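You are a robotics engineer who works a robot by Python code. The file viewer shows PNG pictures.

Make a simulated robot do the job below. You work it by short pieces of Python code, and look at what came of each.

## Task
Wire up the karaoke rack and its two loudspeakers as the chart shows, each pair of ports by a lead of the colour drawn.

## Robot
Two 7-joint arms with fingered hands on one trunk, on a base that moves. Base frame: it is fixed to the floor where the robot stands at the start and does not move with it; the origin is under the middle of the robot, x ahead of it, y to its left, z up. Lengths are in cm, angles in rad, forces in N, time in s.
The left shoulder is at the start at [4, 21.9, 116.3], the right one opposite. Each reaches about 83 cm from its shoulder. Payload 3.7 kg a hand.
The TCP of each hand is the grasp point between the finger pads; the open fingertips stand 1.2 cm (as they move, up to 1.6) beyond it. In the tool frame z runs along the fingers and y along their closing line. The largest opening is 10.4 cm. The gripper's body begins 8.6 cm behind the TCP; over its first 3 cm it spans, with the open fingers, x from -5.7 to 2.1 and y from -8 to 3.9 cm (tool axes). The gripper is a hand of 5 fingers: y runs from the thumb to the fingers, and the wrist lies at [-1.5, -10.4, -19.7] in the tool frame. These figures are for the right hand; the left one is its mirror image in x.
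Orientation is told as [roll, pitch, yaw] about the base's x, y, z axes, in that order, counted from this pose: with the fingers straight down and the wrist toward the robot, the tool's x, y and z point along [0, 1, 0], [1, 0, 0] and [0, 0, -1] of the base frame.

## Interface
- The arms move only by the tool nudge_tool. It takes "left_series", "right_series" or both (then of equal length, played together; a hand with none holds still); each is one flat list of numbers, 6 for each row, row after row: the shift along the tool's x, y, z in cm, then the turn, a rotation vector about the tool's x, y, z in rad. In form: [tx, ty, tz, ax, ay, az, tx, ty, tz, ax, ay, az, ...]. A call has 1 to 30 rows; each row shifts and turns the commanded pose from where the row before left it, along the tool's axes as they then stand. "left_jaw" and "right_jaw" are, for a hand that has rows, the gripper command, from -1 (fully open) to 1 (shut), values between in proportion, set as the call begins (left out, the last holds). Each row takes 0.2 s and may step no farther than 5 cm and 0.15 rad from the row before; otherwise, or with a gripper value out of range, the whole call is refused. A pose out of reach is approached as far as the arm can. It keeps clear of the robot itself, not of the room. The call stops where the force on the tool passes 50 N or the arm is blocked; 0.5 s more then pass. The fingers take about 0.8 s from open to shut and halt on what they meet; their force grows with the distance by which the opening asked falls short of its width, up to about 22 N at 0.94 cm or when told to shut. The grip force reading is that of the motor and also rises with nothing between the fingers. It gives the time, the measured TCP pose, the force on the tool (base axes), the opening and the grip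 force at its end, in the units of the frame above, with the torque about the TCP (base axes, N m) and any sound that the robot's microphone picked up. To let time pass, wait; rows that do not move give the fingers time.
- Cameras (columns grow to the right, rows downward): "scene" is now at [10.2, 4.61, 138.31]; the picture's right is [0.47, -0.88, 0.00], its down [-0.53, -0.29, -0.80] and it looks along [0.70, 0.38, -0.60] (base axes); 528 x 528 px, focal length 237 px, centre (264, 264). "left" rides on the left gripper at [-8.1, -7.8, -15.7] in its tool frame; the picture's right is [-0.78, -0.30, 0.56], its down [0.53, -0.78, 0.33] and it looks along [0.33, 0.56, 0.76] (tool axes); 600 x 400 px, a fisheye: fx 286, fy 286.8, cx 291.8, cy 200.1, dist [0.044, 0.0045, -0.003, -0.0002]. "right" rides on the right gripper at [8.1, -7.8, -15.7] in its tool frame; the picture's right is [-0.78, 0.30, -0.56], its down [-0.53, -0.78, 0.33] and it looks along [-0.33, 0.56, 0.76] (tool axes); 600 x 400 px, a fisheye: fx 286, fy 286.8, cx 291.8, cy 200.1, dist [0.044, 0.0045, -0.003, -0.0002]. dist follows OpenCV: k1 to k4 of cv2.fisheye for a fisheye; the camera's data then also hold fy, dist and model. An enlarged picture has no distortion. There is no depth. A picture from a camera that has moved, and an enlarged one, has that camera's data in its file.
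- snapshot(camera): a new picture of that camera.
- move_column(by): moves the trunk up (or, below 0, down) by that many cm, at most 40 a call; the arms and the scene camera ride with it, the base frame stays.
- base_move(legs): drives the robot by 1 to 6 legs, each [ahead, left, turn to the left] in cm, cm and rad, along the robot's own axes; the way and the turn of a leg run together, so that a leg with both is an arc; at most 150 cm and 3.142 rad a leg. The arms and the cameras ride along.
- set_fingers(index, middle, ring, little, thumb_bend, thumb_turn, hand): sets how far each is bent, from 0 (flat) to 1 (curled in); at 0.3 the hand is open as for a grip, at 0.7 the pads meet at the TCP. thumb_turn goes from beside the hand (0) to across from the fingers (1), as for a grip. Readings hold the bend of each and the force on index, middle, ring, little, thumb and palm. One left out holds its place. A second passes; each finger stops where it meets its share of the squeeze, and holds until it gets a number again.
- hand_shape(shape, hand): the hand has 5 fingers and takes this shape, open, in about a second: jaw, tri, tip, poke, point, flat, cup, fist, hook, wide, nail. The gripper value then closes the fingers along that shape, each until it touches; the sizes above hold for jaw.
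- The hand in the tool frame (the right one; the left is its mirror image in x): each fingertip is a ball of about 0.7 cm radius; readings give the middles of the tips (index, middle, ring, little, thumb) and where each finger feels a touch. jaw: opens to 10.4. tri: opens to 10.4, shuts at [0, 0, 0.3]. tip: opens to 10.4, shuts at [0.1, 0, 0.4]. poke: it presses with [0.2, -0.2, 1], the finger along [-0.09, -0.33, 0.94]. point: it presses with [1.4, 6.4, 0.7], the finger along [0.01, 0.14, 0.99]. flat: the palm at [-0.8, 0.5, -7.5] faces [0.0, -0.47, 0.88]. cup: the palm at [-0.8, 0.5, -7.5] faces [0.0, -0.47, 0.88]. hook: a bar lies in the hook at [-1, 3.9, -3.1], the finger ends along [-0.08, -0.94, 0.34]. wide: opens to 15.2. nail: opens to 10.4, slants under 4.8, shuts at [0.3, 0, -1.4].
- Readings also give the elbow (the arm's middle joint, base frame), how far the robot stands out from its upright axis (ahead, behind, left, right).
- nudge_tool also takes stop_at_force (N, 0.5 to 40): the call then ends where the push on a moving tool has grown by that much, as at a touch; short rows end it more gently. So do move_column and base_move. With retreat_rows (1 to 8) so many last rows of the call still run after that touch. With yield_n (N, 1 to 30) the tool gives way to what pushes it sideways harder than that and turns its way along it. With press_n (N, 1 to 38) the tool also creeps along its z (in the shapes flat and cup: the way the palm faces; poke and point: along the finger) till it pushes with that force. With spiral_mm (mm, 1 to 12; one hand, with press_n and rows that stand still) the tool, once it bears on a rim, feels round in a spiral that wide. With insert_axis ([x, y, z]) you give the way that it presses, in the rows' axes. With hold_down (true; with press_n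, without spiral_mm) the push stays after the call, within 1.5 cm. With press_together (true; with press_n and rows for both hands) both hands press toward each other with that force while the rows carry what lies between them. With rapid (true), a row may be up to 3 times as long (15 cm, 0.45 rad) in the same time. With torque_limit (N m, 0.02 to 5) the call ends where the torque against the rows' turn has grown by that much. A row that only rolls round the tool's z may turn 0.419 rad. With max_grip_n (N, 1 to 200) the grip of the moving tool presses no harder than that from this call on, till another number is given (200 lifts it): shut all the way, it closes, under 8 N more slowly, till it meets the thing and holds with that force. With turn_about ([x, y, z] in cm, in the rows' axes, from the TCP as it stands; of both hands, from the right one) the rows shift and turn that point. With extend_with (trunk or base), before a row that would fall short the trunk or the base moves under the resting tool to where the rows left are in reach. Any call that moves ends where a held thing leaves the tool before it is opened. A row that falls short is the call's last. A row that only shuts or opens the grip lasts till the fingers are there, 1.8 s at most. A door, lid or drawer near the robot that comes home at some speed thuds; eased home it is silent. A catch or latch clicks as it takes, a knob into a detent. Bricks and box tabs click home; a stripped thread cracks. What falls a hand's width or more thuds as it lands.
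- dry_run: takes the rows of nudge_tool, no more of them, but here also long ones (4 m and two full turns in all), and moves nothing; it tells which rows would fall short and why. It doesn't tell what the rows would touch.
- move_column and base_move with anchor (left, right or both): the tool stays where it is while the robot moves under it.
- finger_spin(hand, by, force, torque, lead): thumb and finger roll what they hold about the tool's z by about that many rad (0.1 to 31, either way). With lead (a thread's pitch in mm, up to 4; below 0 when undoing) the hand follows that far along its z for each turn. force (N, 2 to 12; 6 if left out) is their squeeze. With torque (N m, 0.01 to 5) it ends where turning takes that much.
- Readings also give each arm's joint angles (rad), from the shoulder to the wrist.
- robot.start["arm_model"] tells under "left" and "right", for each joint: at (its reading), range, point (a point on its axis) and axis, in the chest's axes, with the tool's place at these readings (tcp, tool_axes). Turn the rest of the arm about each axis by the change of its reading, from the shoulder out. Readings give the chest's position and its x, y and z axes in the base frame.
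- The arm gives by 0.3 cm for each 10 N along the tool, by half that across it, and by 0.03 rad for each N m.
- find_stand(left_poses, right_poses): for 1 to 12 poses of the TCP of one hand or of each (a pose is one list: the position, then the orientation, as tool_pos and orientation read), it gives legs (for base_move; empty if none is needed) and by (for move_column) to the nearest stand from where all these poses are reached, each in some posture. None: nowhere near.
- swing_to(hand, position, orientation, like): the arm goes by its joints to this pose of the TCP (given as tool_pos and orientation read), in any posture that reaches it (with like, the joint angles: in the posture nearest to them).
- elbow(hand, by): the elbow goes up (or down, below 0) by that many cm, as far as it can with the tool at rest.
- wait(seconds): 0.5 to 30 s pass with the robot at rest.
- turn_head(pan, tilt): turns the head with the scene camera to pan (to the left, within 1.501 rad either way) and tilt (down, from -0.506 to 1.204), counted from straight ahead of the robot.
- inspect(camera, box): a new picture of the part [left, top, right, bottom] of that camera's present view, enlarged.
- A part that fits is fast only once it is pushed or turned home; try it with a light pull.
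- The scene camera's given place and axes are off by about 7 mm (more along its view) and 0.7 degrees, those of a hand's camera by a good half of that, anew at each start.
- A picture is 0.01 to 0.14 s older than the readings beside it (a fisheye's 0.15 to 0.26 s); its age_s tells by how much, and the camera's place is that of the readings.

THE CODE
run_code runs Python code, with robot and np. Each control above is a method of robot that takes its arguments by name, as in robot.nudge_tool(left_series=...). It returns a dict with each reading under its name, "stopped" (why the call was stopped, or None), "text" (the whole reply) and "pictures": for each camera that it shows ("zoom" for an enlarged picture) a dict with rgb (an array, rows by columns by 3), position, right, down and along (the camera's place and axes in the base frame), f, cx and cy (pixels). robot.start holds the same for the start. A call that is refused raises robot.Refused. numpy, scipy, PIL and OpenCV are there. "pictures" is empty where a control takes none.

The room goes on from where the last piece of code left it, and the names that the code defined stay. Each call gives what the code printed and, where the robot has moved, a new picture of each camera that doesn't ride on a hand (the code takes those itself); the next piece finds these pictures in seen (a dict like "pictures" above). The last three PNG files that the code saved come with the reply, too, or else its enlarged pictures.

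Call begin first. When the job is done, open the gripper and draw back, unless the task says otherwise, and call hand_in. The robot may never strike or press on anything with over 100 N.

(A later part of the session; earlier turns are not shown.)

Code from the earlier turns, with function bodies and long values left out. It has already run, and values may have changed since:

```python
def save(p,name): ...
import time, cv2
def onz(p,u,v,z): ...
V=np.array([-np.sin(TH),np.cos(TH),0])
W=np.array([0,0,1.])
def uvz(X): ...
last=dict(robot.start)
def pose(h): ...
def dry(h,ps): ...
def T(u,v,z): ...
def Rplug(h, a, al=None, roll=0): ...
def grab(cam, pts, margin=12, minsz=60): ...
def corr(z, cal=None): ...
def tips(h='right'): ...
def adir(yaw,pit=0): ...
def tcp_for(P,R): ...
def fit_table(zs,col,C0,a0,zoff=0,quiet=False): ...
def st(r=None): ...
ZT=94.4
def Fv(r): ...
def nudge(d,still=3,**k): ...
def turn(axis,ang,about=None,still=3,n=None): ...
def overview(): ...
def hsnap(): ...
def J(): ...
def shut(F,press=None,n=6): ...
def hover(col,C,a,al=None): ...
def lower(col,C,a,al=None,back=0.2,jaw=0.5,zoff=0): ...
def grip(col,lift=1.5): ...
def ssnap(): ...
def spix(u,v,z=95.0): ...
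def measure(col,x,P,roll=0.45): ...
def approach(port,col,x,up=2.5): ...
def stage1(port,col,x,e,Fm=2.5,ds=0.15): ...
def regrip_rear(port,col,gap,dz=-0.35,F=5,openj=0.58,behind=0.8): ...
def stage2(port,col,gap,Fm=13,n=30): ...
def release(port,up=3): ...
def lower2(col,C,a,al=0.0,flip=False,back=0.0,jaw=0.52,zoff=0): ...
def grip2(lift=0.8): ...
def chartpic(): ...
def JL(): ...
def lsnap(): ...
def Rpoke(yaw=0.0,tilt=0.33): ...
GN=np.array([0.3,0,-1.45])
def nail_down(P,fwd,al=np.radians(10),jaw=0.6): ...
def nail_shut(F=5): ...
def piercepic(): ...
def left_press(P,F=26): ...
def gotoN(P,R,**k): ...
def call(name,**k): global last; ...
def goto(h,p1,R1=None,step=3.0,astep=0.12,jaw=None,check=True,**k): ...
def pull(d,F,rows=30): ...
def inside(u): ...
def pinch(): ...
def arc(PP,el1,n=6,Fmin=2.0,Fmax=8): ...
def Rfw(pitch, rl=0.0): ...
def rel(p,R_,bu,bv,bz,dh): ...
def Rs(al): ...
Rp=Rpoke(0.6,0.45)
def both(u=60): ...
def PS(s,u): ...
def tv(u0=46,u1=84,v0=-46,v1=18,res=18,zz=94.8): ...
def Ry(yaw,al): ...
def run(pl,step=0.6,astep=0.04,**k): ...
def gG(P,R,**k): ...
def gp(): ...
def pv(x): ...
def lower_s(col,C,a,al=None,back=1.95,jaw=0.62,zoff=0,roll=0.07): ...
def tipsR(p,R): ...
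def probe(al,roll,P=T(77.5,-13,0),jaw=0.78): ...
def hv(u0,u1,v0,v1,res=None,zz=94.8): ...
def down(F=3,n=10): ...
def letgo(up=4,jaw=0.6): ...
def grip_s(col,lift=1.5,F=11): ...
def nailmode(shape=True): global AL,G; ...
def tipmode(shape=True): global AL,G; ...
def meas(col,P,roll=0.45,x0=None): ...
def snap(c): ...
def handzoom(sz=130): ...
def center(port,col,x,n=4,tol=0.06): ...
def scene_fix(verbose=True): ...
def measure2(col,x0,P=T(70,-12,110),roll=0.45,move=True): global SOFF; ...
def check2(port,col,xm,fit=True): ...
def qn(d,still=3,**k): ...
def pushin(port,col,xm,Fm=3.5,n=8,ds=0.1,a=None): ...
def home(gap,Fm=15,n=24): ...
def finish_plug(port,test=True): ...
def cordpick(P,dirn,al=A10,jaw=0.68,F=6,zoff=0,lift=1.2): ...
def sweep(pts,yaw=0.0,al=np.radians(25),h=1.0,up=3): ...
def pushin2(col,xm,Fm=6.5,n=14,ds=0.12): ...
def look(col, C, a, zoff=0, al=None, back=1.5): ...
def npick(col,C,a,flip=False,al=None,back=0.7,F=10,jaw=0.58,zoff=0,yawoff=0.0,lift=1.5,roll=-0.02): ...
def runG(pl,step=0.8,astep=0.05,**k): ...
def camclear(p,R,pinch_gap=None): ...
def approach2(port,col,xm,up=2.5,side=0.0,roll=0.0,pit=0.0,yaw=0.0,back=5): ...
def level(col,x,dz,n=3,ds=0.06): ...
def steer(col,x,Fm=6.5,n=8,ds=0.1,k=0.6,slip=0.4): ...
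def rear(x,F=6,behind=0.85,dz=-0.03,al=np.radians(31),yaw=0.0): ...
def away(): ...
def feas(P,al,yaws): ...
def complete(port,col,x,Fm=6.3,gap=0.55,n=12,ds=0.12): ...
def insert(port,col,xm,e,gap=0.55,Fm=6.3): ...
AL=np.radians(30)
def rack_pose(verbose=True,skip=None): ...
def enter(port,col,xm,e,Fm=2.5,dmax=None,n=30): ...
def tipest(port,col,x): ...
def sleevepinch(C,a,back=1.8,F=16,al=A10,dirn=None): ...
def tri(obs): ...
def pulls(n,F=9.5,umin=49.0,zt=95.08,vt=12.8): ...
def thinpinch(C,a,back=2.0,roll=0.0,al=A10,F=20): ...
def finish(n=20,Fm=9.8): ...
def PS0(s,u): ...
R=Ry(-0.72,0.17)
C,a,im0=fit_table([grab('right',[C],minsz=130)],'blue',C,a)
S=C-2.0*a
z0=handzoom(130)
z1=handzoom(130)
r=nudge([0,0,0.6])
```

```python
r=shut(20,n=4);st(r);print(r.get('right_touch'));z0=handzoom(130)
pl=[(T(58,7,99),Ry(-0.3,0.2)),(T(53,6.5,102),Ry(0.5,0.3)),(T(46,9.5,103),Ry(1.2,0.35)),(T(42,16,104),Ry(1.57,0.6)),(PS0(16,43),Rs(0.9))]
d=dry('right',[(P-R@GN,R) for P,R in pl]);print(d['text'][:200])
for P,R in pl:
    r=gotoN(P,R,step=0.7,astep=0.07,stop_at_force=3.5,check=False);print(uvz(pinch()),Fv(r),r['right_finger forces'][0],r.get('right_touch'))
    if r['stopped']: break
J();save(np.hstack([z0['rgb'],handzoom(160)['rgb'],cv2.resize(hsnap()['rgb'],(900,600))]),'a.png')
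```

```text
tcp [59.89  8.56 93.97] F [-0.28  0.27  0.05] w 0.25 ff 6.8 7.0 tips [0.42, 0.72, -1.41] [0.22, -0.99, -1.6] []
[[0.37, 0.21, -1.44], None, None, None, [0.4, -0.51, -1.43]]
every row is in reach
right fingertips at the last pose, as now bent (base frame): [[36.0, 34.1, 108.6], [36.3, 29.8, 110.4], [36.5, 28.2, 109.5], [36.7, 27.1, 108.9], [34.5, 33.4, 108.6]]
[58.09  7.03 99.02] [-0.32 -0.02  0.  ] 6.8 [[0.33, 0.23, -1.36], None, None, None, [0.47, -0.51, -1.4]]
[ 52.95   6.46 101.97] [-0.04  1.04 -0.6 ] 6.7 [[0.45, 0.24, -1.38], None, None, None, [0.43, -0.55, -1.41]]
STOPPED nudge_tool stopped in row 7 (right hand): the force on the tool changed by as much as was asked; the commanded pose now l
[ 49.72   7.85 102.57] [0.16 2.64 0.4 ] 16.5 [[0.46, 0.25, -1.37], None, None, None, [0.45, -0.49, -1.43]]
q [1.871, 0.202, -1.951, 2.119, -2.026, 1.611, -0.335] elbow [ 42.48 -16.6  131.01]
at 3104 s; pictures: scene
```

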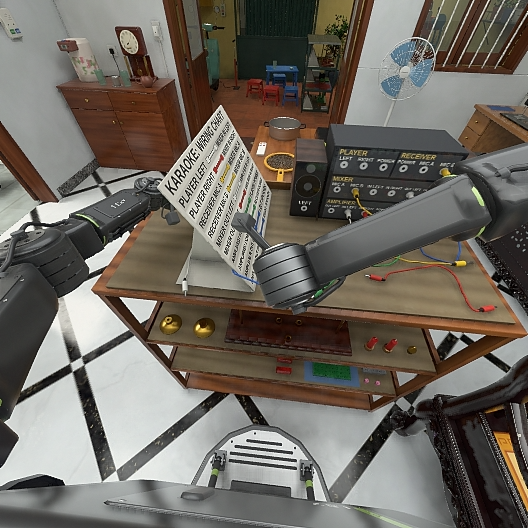

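```python
save(cv2.resize(hsnap()['rgb'],(1200,800)),'r.png');save(grab('scene',[T(45,22,104),T(52,2,95)],margin=15),'a.png');save(lsnap(),'l.png')
```

```text
at 3104 s; pictures: r.png, a.png, l.png
```

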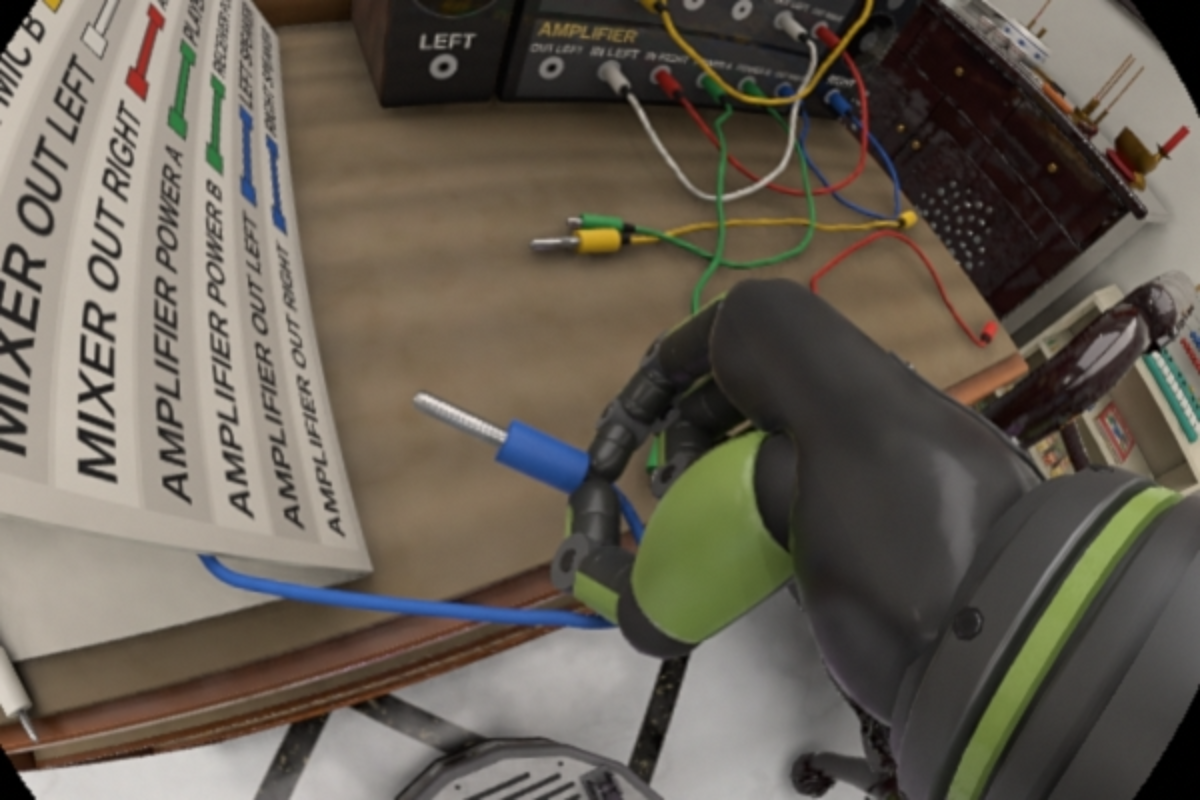

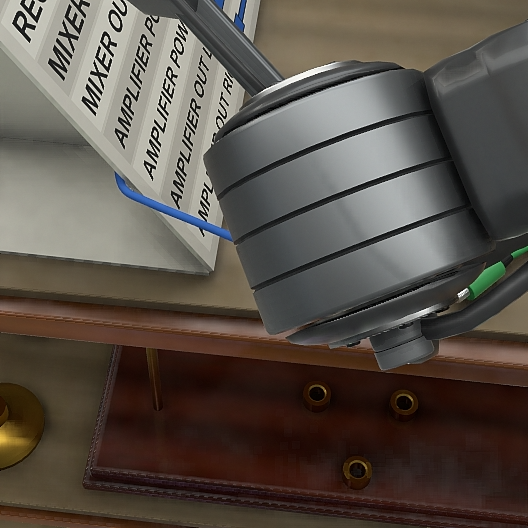

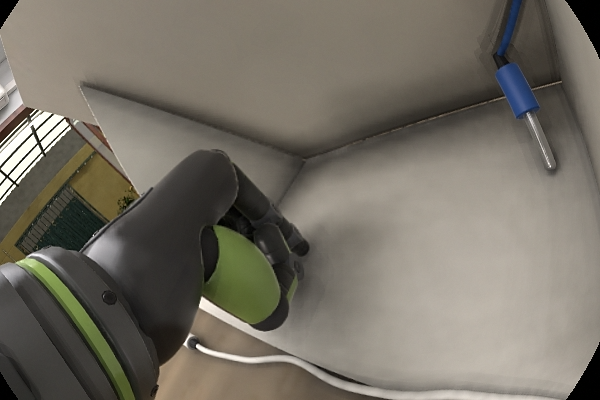

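```python
pl=[(T(46,13,106),Ry(0.9,0.6)),(T(44.5,20,111),Ry(1.2,0.9)),(PS0(24,45),Ry(1.5,1.05)),(PS0(28,46),Rs(1.05)),(PS0(32,47),Rs(1.05))]
d=dry('right',[(P-R@GN,R) for P,R in pl]);print(d['text'][:200])
if d['text'].startswith('every'):
  for P,R in pl:
    r=gotoN(P,R,step=0.6,astep=0.06,stop_at_force=5,check=False);print(uvz(pinch()),Fv(r),r['right_finger forces'][0],r.get('right_touch'))
    if r['stopped']: break
J();save(np.hstack([handzoom(200)['rgb'],cv2.resize(lsnap()['rgb'],(900,600))]),'a.png')
```

```text
every row is in reach
right fingertips at the last pose, as now bent (base frame): [[37.7, 42.9, 122.4], [38.2, 38.3, 123.6], [38.3, 36.9, 122.5], [38.5, 35.8, 121.7], [36.3, 42.2, 122.4]]
[ 45.84  12.75 105.9 ] [0.71 1.16 0.1 ] 8.3 [[0.45, 0.18, -1.25], None, None, None, [0.43, -0.49, -1.43]]
[ 44.83  20.07 110.98] [-0.31  0.8   0.1 ] 8.2 [[0.49, 0.23, -1.28], None, None, None, [0.22, -0.45, -1.31]]
[ 44.89  27.79 115.44] [ 0.46 -0.63 -0.6 ] 8.2 [[0.38, 0.24, -1.24], None, None, None, [0.37, -0.43, -1.29]]
[ 45.87  29.86 119.02] [-0.22 -0.46 -0.3 ] 8.2 [[0.26, 0.18, -1.26], None, None, None, [0.26, -0.48, -1.29]]
[ 47.16  31.57 122.38] [ 0.51 -0.03 -1.3 ] 15.5 [[0.45, 0.18, -1.35], None, None, None, [0.31, -0.41, -1.41]]
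q [2.016, 0.108, -1.702, 1.962, -2.416, 0.888, -0.361] elbow [ 41.13 -13.79 135.98]
at 3120 s; pictures: scene, a.png
```

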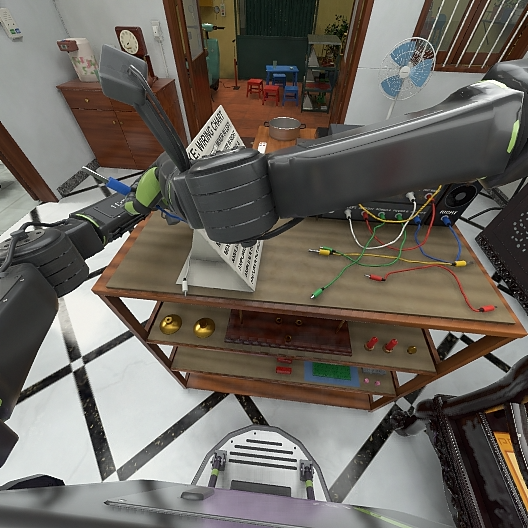

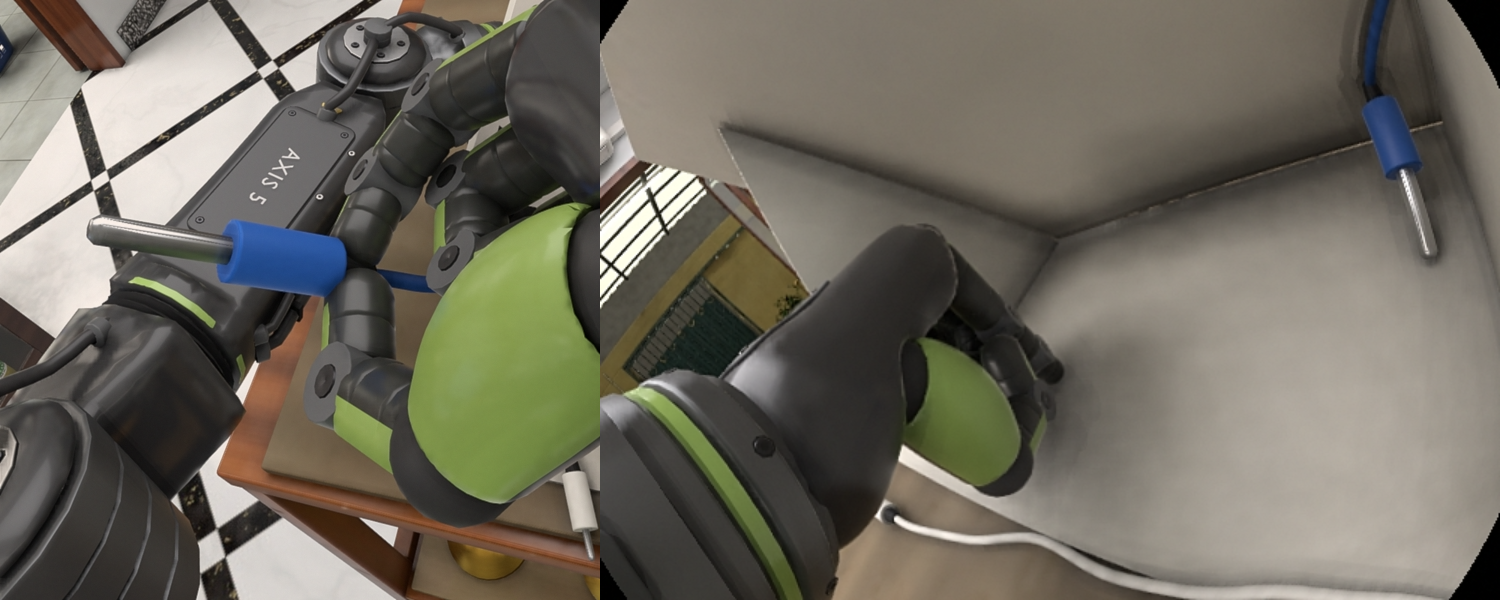

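```python
for s_,u_ in [(35,47),(36.3,50),(37.5,52),(39,53.5),(41,55)]:
    r=gotoN(PS(s_,u_),Rs(1.05),step=0.4,astep=0.04,stop_at_force=5,check=False);r=call('wait',seconds=0.5);print(uvz(pinch()),Fv(r),r['right_finger forces'][0],r.get('right_touch'))
    if np.linalg.norm(Fv(r))>8: break
else:
  for s_,u_ in [(42.5,55.5),(44,56),(45.5,56),(47,56.5),(48.5,57),(50,57),(51.5,57),(53,57),(54.5,57)]:
    r=gotoN(PS(s_,u_)+0.4*V,Rs(1.05),step=0.2,astep=0.04,stop_at_force=5,check=False);r=call('wait',seconds=0.5);print(uvz(pinch()),Fv(r),r['right_finger forces'][0],r.get('right_touch'))
    if np.linalg.norm(Fv(r))>8 or np.linalg.norm(Fv(r))<1: break
save(cv2.resize(lsnap()['rgb'],(1200,800)),'l.png');save(grab('scene',[T(50,40,130),T(55,15,94),T(55,35,94)]),'a.png');J()
```

```text
[ 46.7   33.88 124.25] [ 1.83 -1.4  -2.79] 17.4 [[0.27, 0.13, -1.44], None, None, None, [0.22, -0.37, -1.45]]
[ 50.09  34.43 126.2 ] [ 1.57 -1.11 -2.64] 17.0 [[0.26, 0.22, -1.43], None, None, None, [0.23, -0.34, -1.47]]
[ 51.99  35.07 126.94] [ 1.22 -1.39 -3.18] 16.9 [[0.34, 0.21, -1.44], None, None, None, [0.17, -0.38, -1.45]]
[ 53.53  35.81 128.29] [ 0.83 -1.7  -2.61] 16.9 [[0.3, 0.19, -1.4], None, None, None, [0.19, -0.38, -1.43]]
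[ 55.17  36.81 129.87] [ 0.31 -1.54 -2.72] 17.0 [[0.29, 0.17, -1.44], None, None, None, [0.21, -0.41, -1.51]]
[ 55.4   37.93 131.35] [ 0.78 -2.08 -2.97] 16.7 [[0.37, 0.2, -1.33], None, None, None, [0.24, -0.43, -1.38]]
[ 55.92  38.66 132.56] [ 0.37 -1.47 -2.76] 16.6 [[0.25, 0.2, -1.28], None, None, None, [0.21, -0.42, -1.36]]
[ 56.22  39.42 133.89] [ 0.31 -1.72 -2.81] 16.7 [[0.28, 0.16, -1.34], None, None, None, [0.16, -0.37, -1.43]]
[ 56.17  40.33 135.2 ] [-0.02 -0.17 -0.22] 16.5 [[0.32, 0.14, -1.31], None, None, None, [0.34, -0.37, -1.49]]
q [2.1, -0.176, -1.553, 1.173, -1.82, 0.742, -1.066] elbow [ 38.75  -4.72 137.93]
at 3143 s; pictures: scene, l.png, a.png
```

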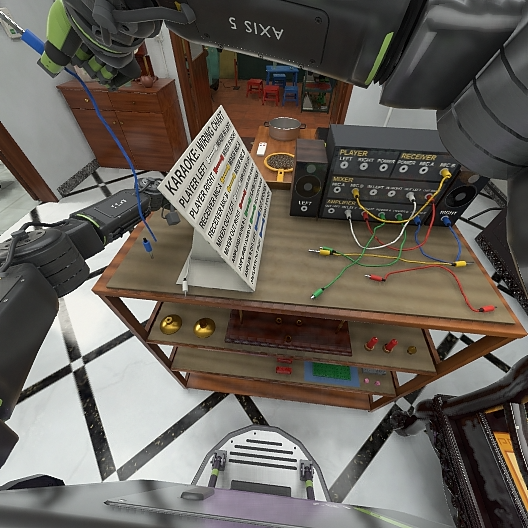

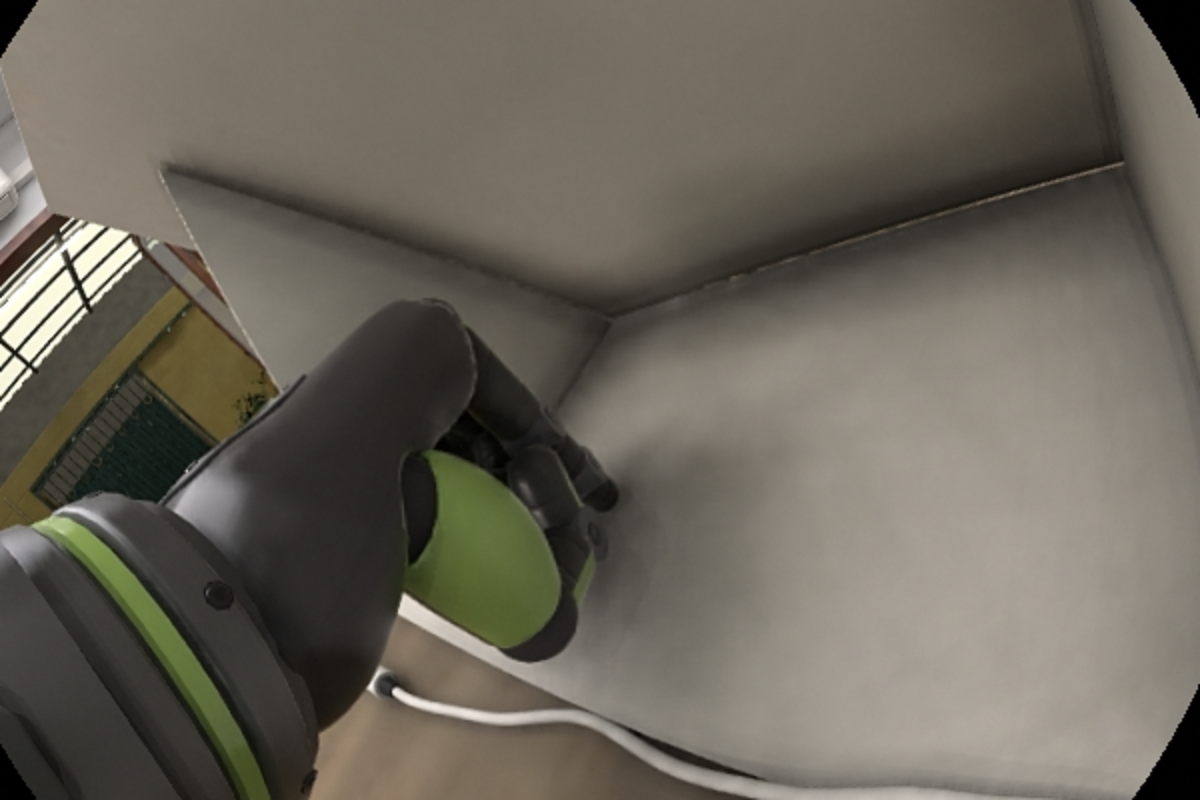

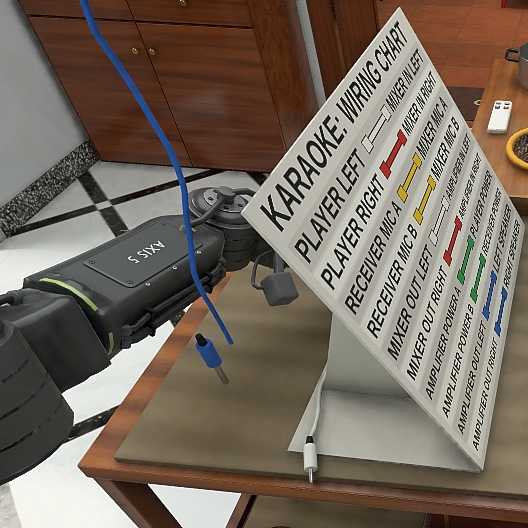

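```python
call('wait',seconds=3);save(grab('scene',[T(50,45,115),T(55,30,94),T(55,45,94)]),'a.png')
```

```text
at 3150 s; pictures: scene, a.png
```

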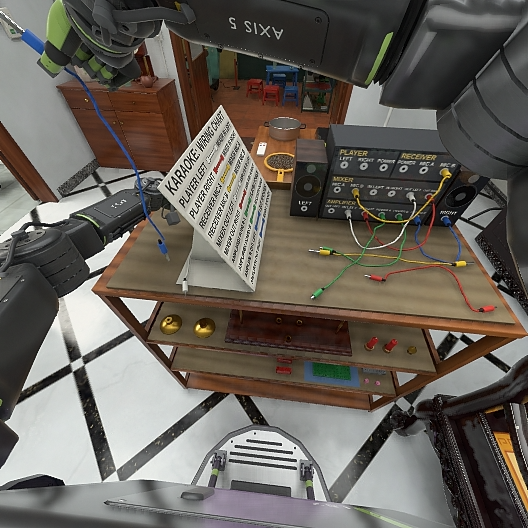

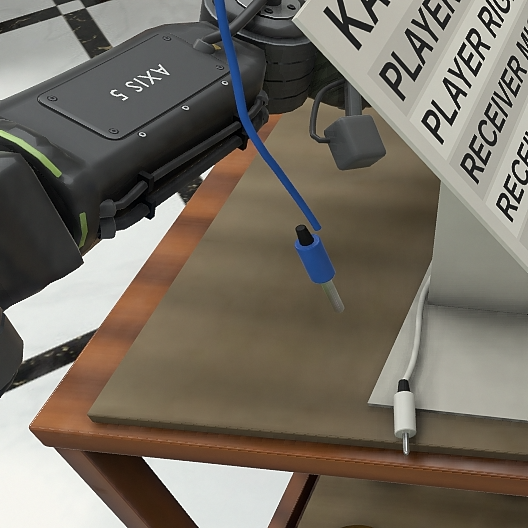

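```python
run([(T(54,40,138),Rs(1.05)),(T(43,34,138),Rs(1.05)),(T(44,18,138),Rs(1.0)),(T(52,6,138),Rs(0.9)),(T(58,4,137),Ry(1.1,0.9))],step=0.6)
r=call('nudge_tool',left_series=[0]*24,press_n=1)
goto('left',pose('left')[0]+4*W+1*V,Rp,step=0.5,check=False)
goto('left',T(70,40,106),Rp,step=1.5);goto('left',T(58,44,110),Rp,step=1.5)
r=call('base_move',legs=[[9.3,0,0]]);print(last['robot x, y, heading'],uvz(np.array(last['chest position'])));JL();J()
call('wait',seconds=4);print(uvz(pinch()))
save(cv2.resize(lsnap()['rgb'],(1200,800)),'l.png')
```

```text
[ 54.27  39.94 138.12] [-0.6   0.88 -1.3 ] 7.8
[ 42.79  33.87 137.99] [-0.58  0.15  0.1 ] 7.7
[ 44.09  18.1  138.  ] [ 0.26 -0.58  0.4 ] 7.5
[ 52.1    6.06 138.04] [ 0.63  0.87 -1.1 ] 7.2
[ 57.89   3.81 136.81] [-0.12  1.16  0.4 ] 7.1
[14.35, 14.24, 0.26] [ 18.02   9.92 121.68]
qL [1.515, 1.4, -1.45, 1.574, -0.677, 0.937, 2.058] elbow [ 28.85  62.4  121.37] tcp [ 67.27  43.98 109.95]
q [2.269, 0.709, -1.56, 1.881, -1.763, 1.189, -1.025] elbow [ 41.04 -31.2  137.93]
[ 67.64   4.05 136.88]
at 3190 s; pictures: scene, l.png
```

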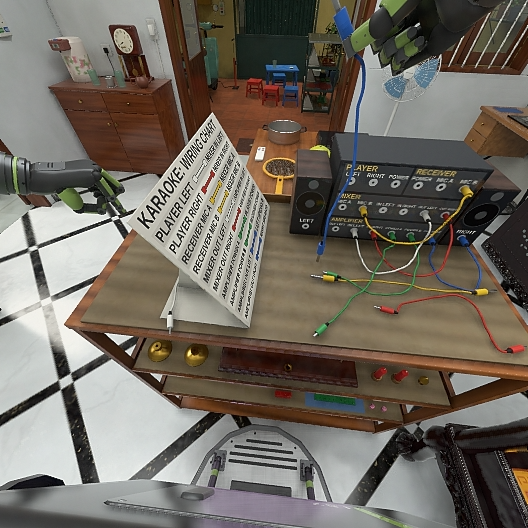

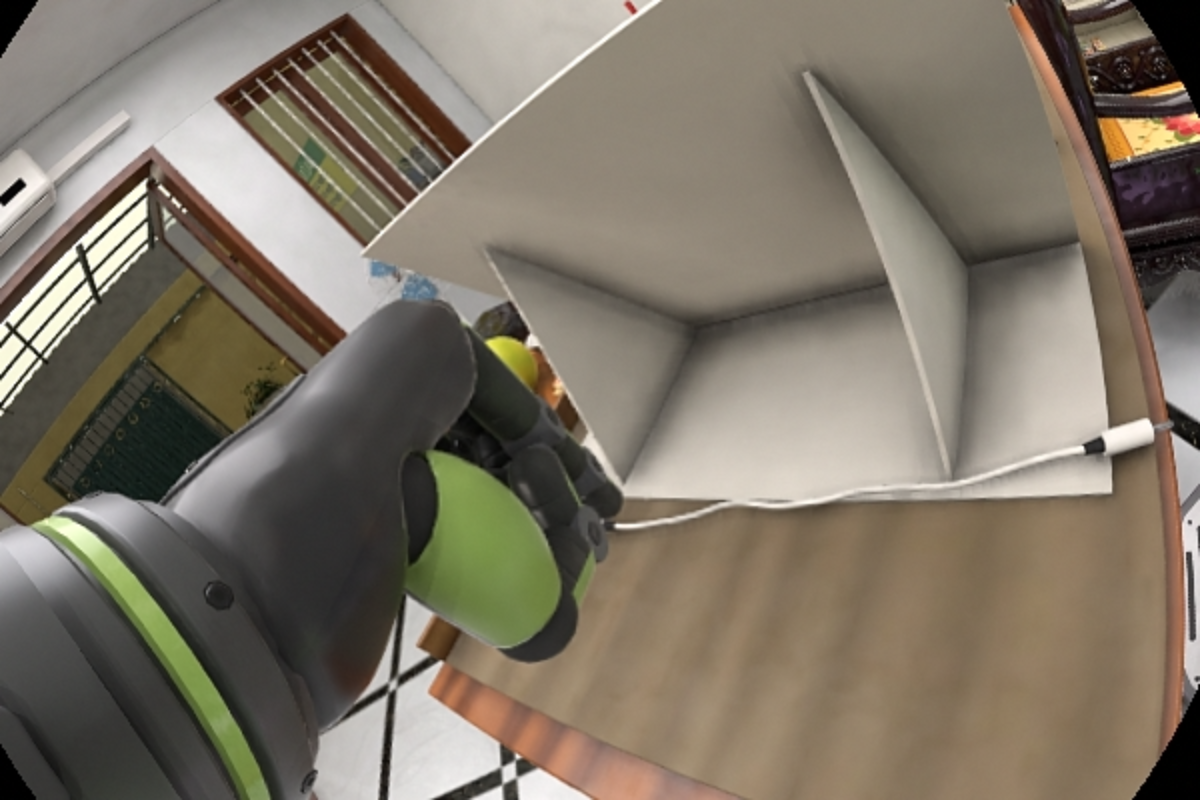

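```python
s=snap('scene');s=dict(s);s['cam']='scene';sc=corr(s)
for zz in (98,99,100,101): print(uvz(onz(sc,319,263,zz)))
run([(T(75,9,135),Ry(0.9,0.9))],step=0.3);call('wait',seconds=5)
ims=[grab('scene',[T(62,16,94.4),T(62,-4,94.4),T(82,8,104)])['rgb']]
for P,R in [(T(74.5,9,132.3),Ry(0.9,0.9)),(T(69,8,131),Ry(0.8,0.9)),(T(63,6,127.5),Ry(0.6,0.8))]:
    run([(P,R)],step=0.35);call('wait',seconds=0.7);ims.append(grab('scene',[T(62,16,94.4),T(62,-4,94.4),T(82,8,104)])['rgb'])
save(np.vstack([np.hstack(ims[:2]),np.hstack(ims[2:])]),'a.png');J()
```

```text
[67.88  0.69 98.  ]
[66.97  0.93 99.  ]
[ 66.06   1.17 100.  ]
[ 65.16   1.41 101.  ]
[ 74.68   8.9  135.13] [-0.41  0.    0.1 ] 7.1
[ 74.8    8.99 132.33] [ 0.49  0.29 -0.3 ] 7.2
[ 68.63   7.82 130.84] [-0.12  0.34 -0.3 ] 7.3
[ 63.01   6.2  127.66] [-0.17  0.56 -0.4 ] 7.3
q [2.318, 0.401, -1.682, 2.063, -1.822, 1.667, -0.288] elbow [ 43.52 -22.85 141.68]
at 3219 s; pictures: scene, a.png
```

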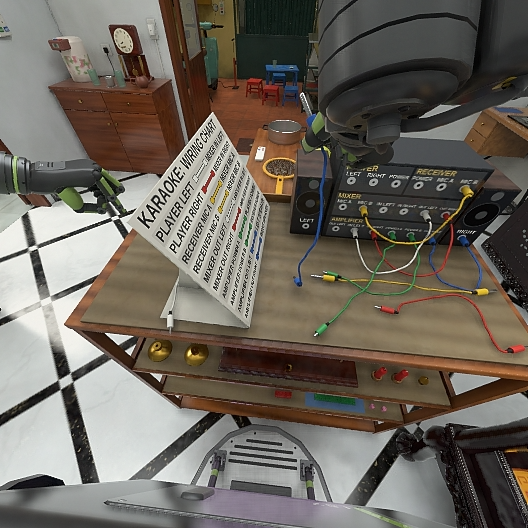

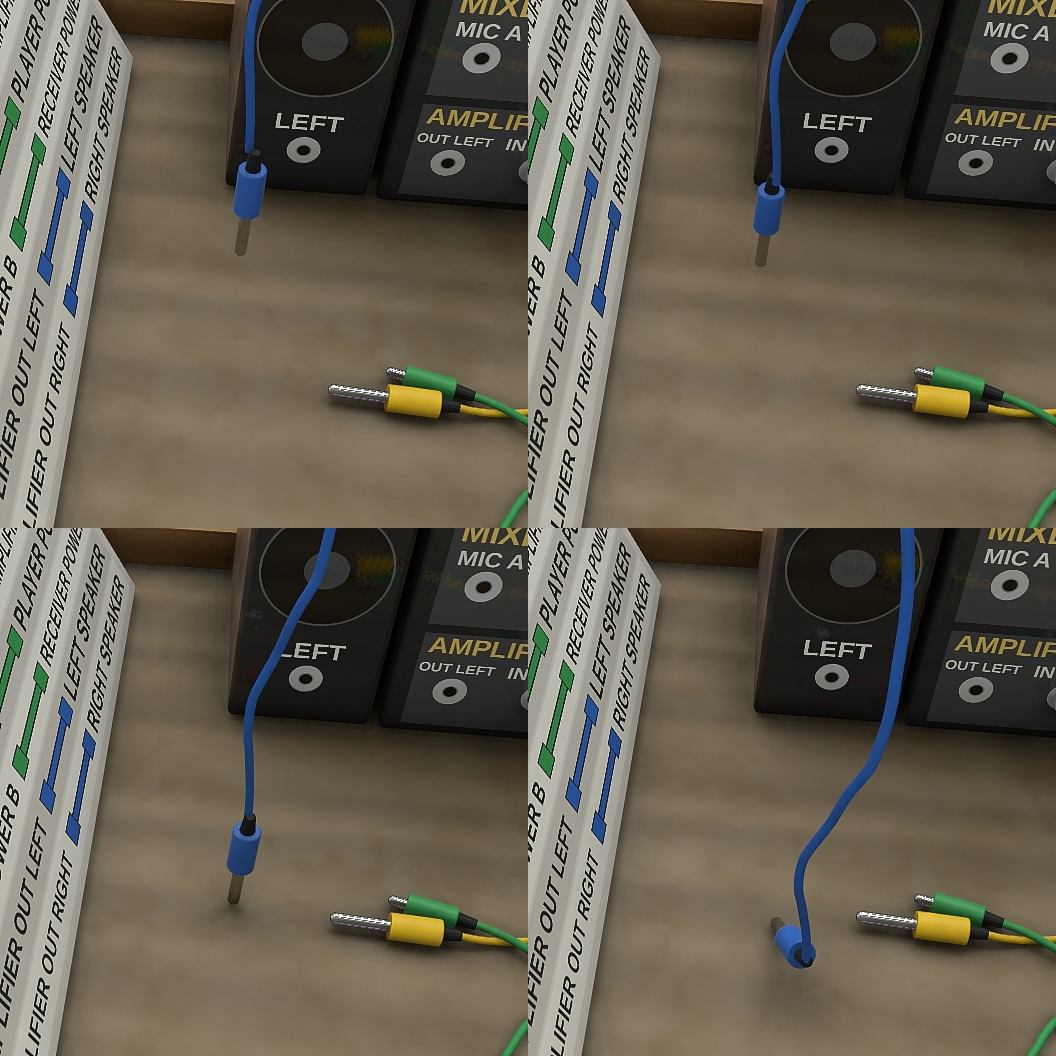

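```python
run([(T(67,7,132),Ry(0.8,0.9)),(T(79.5,11.5,132),Ry(0.9,0.9))],step=0.3);call('wait',seconds=5)
ims=[grab('scene',[T(62,16,94.4),T(62,-4,94.4),T(82,8,104)])['rgb']]
for P,R in [(T(79,11.5,129.8),Ry(0.9,0.9)),(T(73,10.5,128.3),Ry(0.8,0.9)),(T(65,8,123.5),Ry(0.6,0.8))]:
    run([(P,R)],step=0.35);call('wait',seconds=0.7);ims.append(grab('scene',[T(62,16,94.4),T(62,-4,94.4),T(82,8,104)])['rgb'])
save(np.vstack([np.hstack(ims[:2]),np.hstack(ims[2:])]),'a.png');J()
```

```text
[ 66.9    7.15 131.9 ] [ 1.43 -0.05  0.  ] 7.5
[ 79.65  11.59 132.08] [-0.41  0.41 -0.3 ] 7.7
[ 79.    11.37 129.79] [ 0.55 -1.07 -0.7 ] 7.9
[ 73.09  10.67 128.23] [ 0.08  1.12 -0.4 ] 7.9
[ 64.79   7.93 123.72] [-0.34  0.7  -0.1 ] 7.9
q [2.208, 0.339, -1.719, 2.046, -1.939, 1.662, -0.229] elbow [ 46.54 -20.63 139.71]
at 3252 s; pictures: scene, a.png
```

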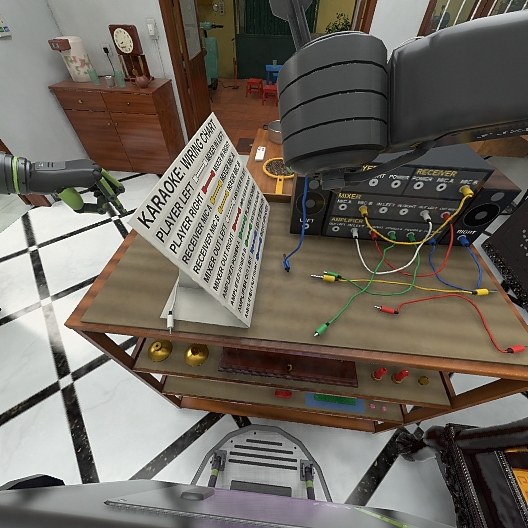

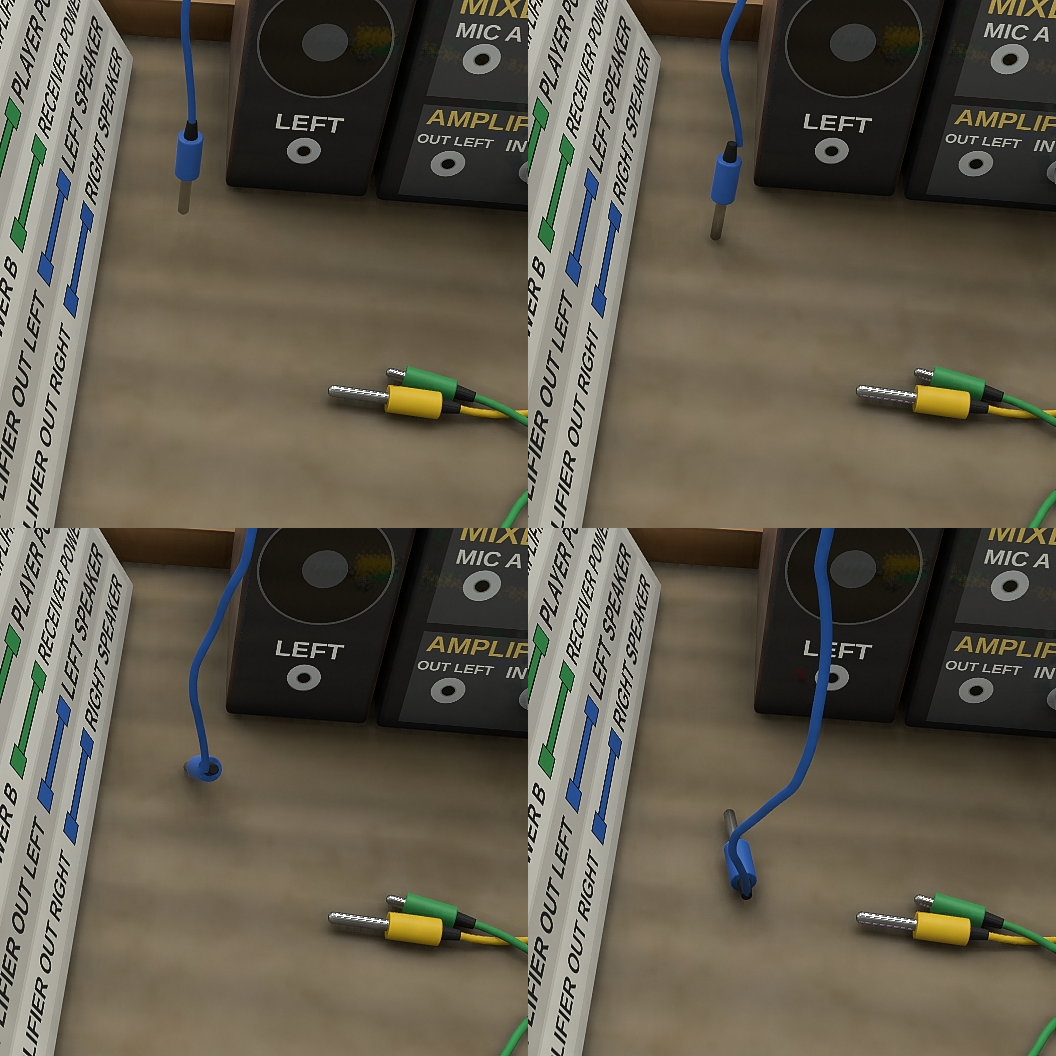

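```python
pl=[(T(58,5,118),Ry(0.3,0.7)),(T(53,0,110),Ry(-0.3,0.55)),(T(53,-7,102),Ry(-0.9,0.3)),(T(53.5,-9.5,97),Ry(-1.25,0.17))]
run(pl,step=0.5,astep=0.06);call('wait',seconds=1);J();save(cv2.resize(hsnap()['rgb'],(1200,800)),'r.png')
```

```text
[ 58.09   5.09 118.03] [ 0.1   1.21 -1.1 ] 8.0
[ 53.08   0.07 109.85] [ 0.17  0.27 -0.5 ] 8.2
[ 53.09  -7.24 101.98] [-0.24 -0.14  0.1 ] 8.2
[53.42 -9.46 96.87] [-0.07  0.53  0.  ] 8.3
q [1.887, 0.426, -2.229, 1.754, -0.976, 1.588, 0.803] elbow [ 50.07 -23.62 129.86]
at 3271 s; pictures: scene, r.png
```

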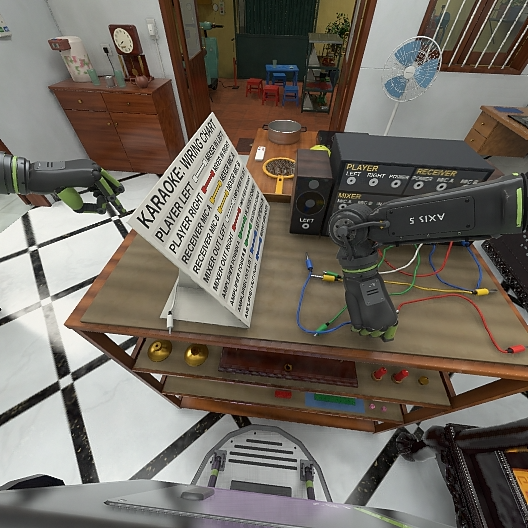

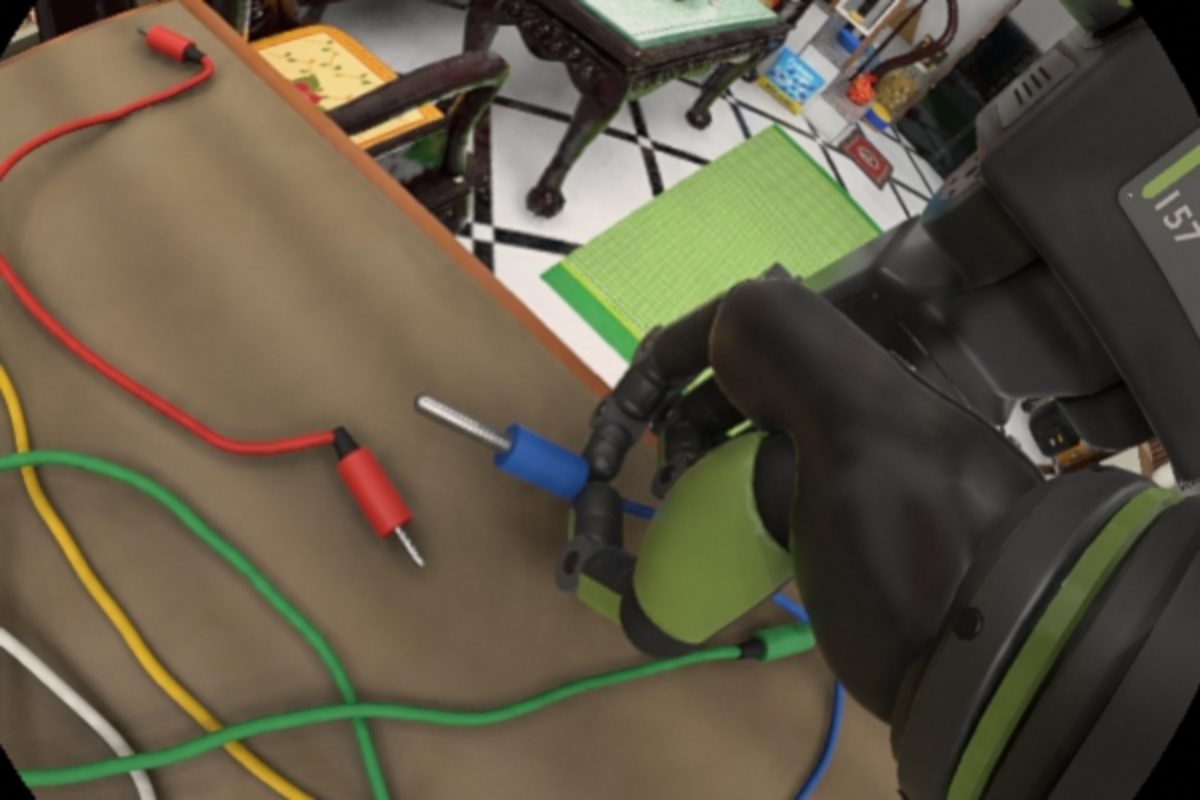

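```python
run([(T(54,-9.5,96.3),Ry(-1.25,0.17))],step=0.4)
letgo(up=4,jaw=0.55);call('wait',seconds=1)
runG([(T(58,-8,106),Ry(-0.5,0.4)),(T(64,0,106),Ry(0.2,0.52))],step=1.2,astep=0.1);call('wait',seconds=0.6)
save(hv(58,82,-8,16),'b.png')
away();save(tv(),'a.png')
```

```text
[53.97 -9.32 96.16] [ 0.12  0.48 -0.5 ] 8.4
[ 58.13  -7.97 106.29] [ 0.92 -0.44  0.9 ] 0.0 []
[ 63.96  -0.19 105.95] [-0.68 -0.65  0.1 ] 0.0 []
at 3286 s; pictures: scene, b.png, a.png
```

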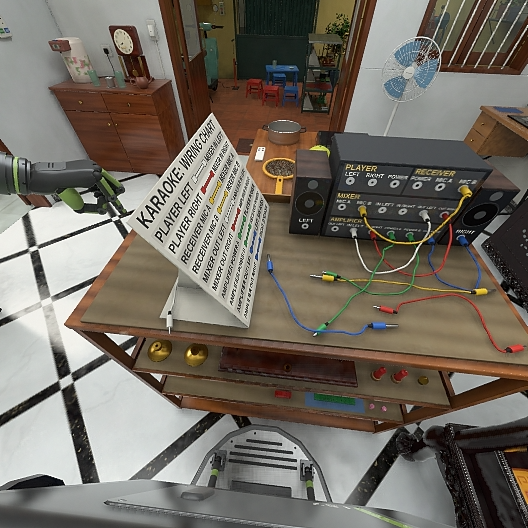

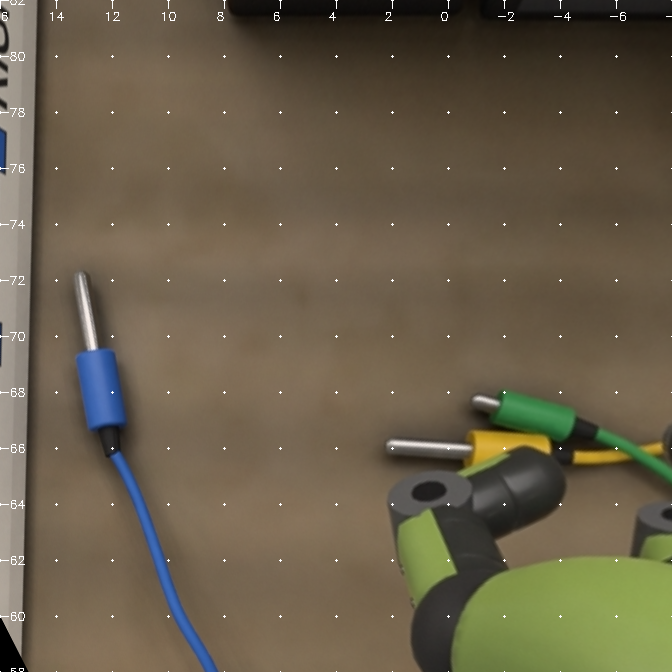

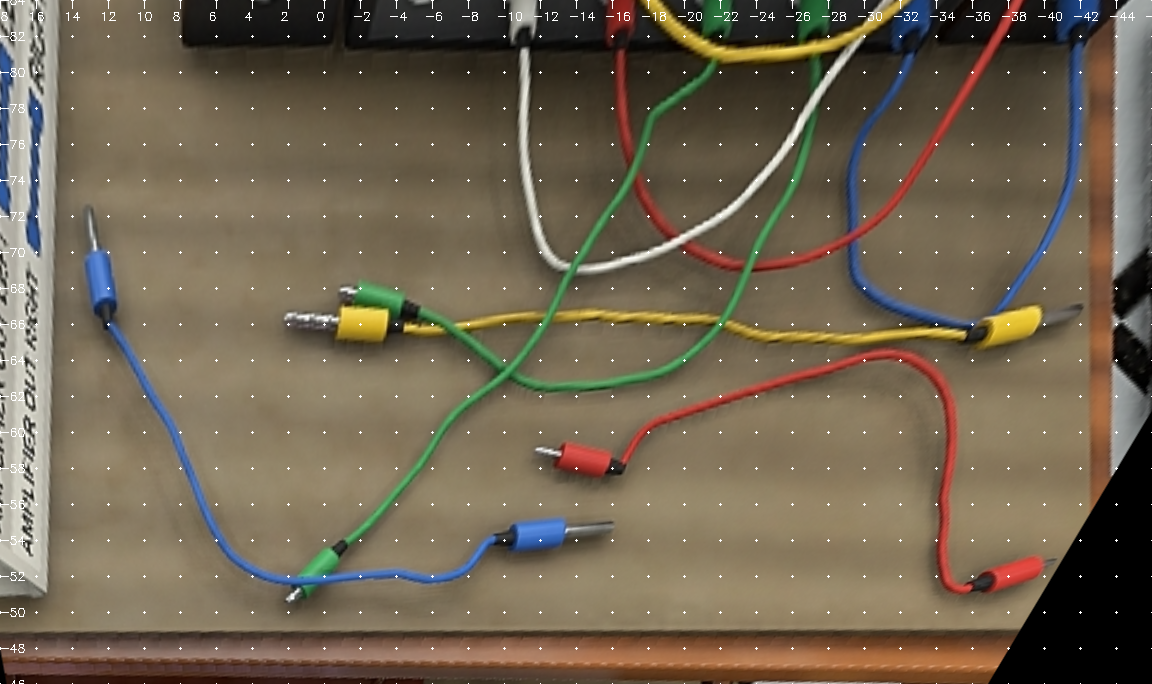

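```python
gG(T(62,-10,110),Ry(1.2,0.4),step=2,astep=0.1)
sweep([(64.3,13.2),(63.5,8),(62,3.5)],yaw=1.4,al=0.3,h=0.8)
call('wait',seconds=1);gG(T(62,-2,104),Ry(0.9,0.45),step=1.2);call('wait',seconds=0.6);save(hv(54,78,-8,16),'b.png')
```

```text
STOPPED nudge_tool stopped in row 8 (right hand): the force on the tool changed by as much as was asked; the commanded pose now l
at 3307 s; pictures: scene, b.png
```

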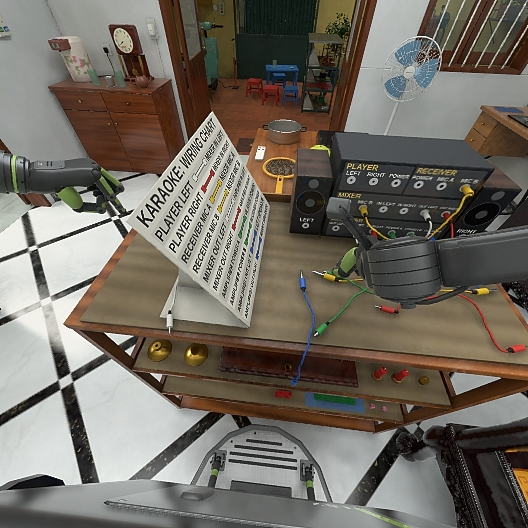

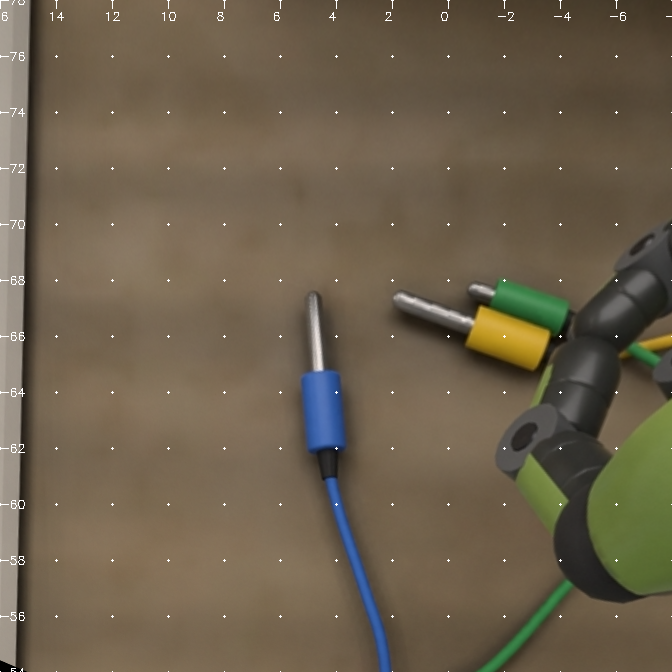

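```python
COL='blue'
C,a,im0=fit_table([grab('right',[T(63.3,4.45,95.2)],minsz=130)],'blue',T(63.3,4.45,95.2),adir(0.1))
def RRp(a): return Rplug('right',a,AL,roll=-0.02)
P=C-0.7*a;P[2]=ZT+0.75;R=RRp(a)
gG(P+3*W,R,step=2.0,astep=0.14,jaw=0.52,check=False)
call('nudge_tool',right_series=[0]*12)
try:
    C1,a1,im1=fit_table([grab('right',[C],minsz=130)],'blue',C,a)
    if np.linalg.norm(C1-C)<3: C,a=C1,a1
except Exception as ex: print(ex)
P=C-0.7*a;P[2]=ZT+0.75;R=RRp(a)
gG(P+0.4*W,R,step=0.7,astep=0.1,check=False);z0=handzoom(130)
down(3.5,6);r=shut(5,4.5);st(r);r=shut(10,4,n=5);st(r);print(r.get('right_touch'))
save(np.hstack([z0['rgb'],handzoom(130)['rgb']]),'a.png')
```

```text
blue C [63.19  4.46 95.08] yaw 0.09 medres 0.008
blue C [63.34  4.48 95.08] yaw 0.082 medres 0.007
tcp [62.98  4.05 93.74] F [-0.03  0.59  3.92] w 0.88 ff 9.2 8.6 tips [0.27, 1.06, -1.38] [0.36, -1.41, -1.59] []
tcp [62.98  4.06 93.76] F [0.15 0.55 4.34] w 0.75 ff 12.4 11.2 tips [0.27, 1.06, -1.38] [0.35, -1.28, -1.44] []
[[0.31, 0.58, -1.33], None, None, None, [0.37, -0.76, -1.4]]
at 3316 s; pictures: scene, a.png
```

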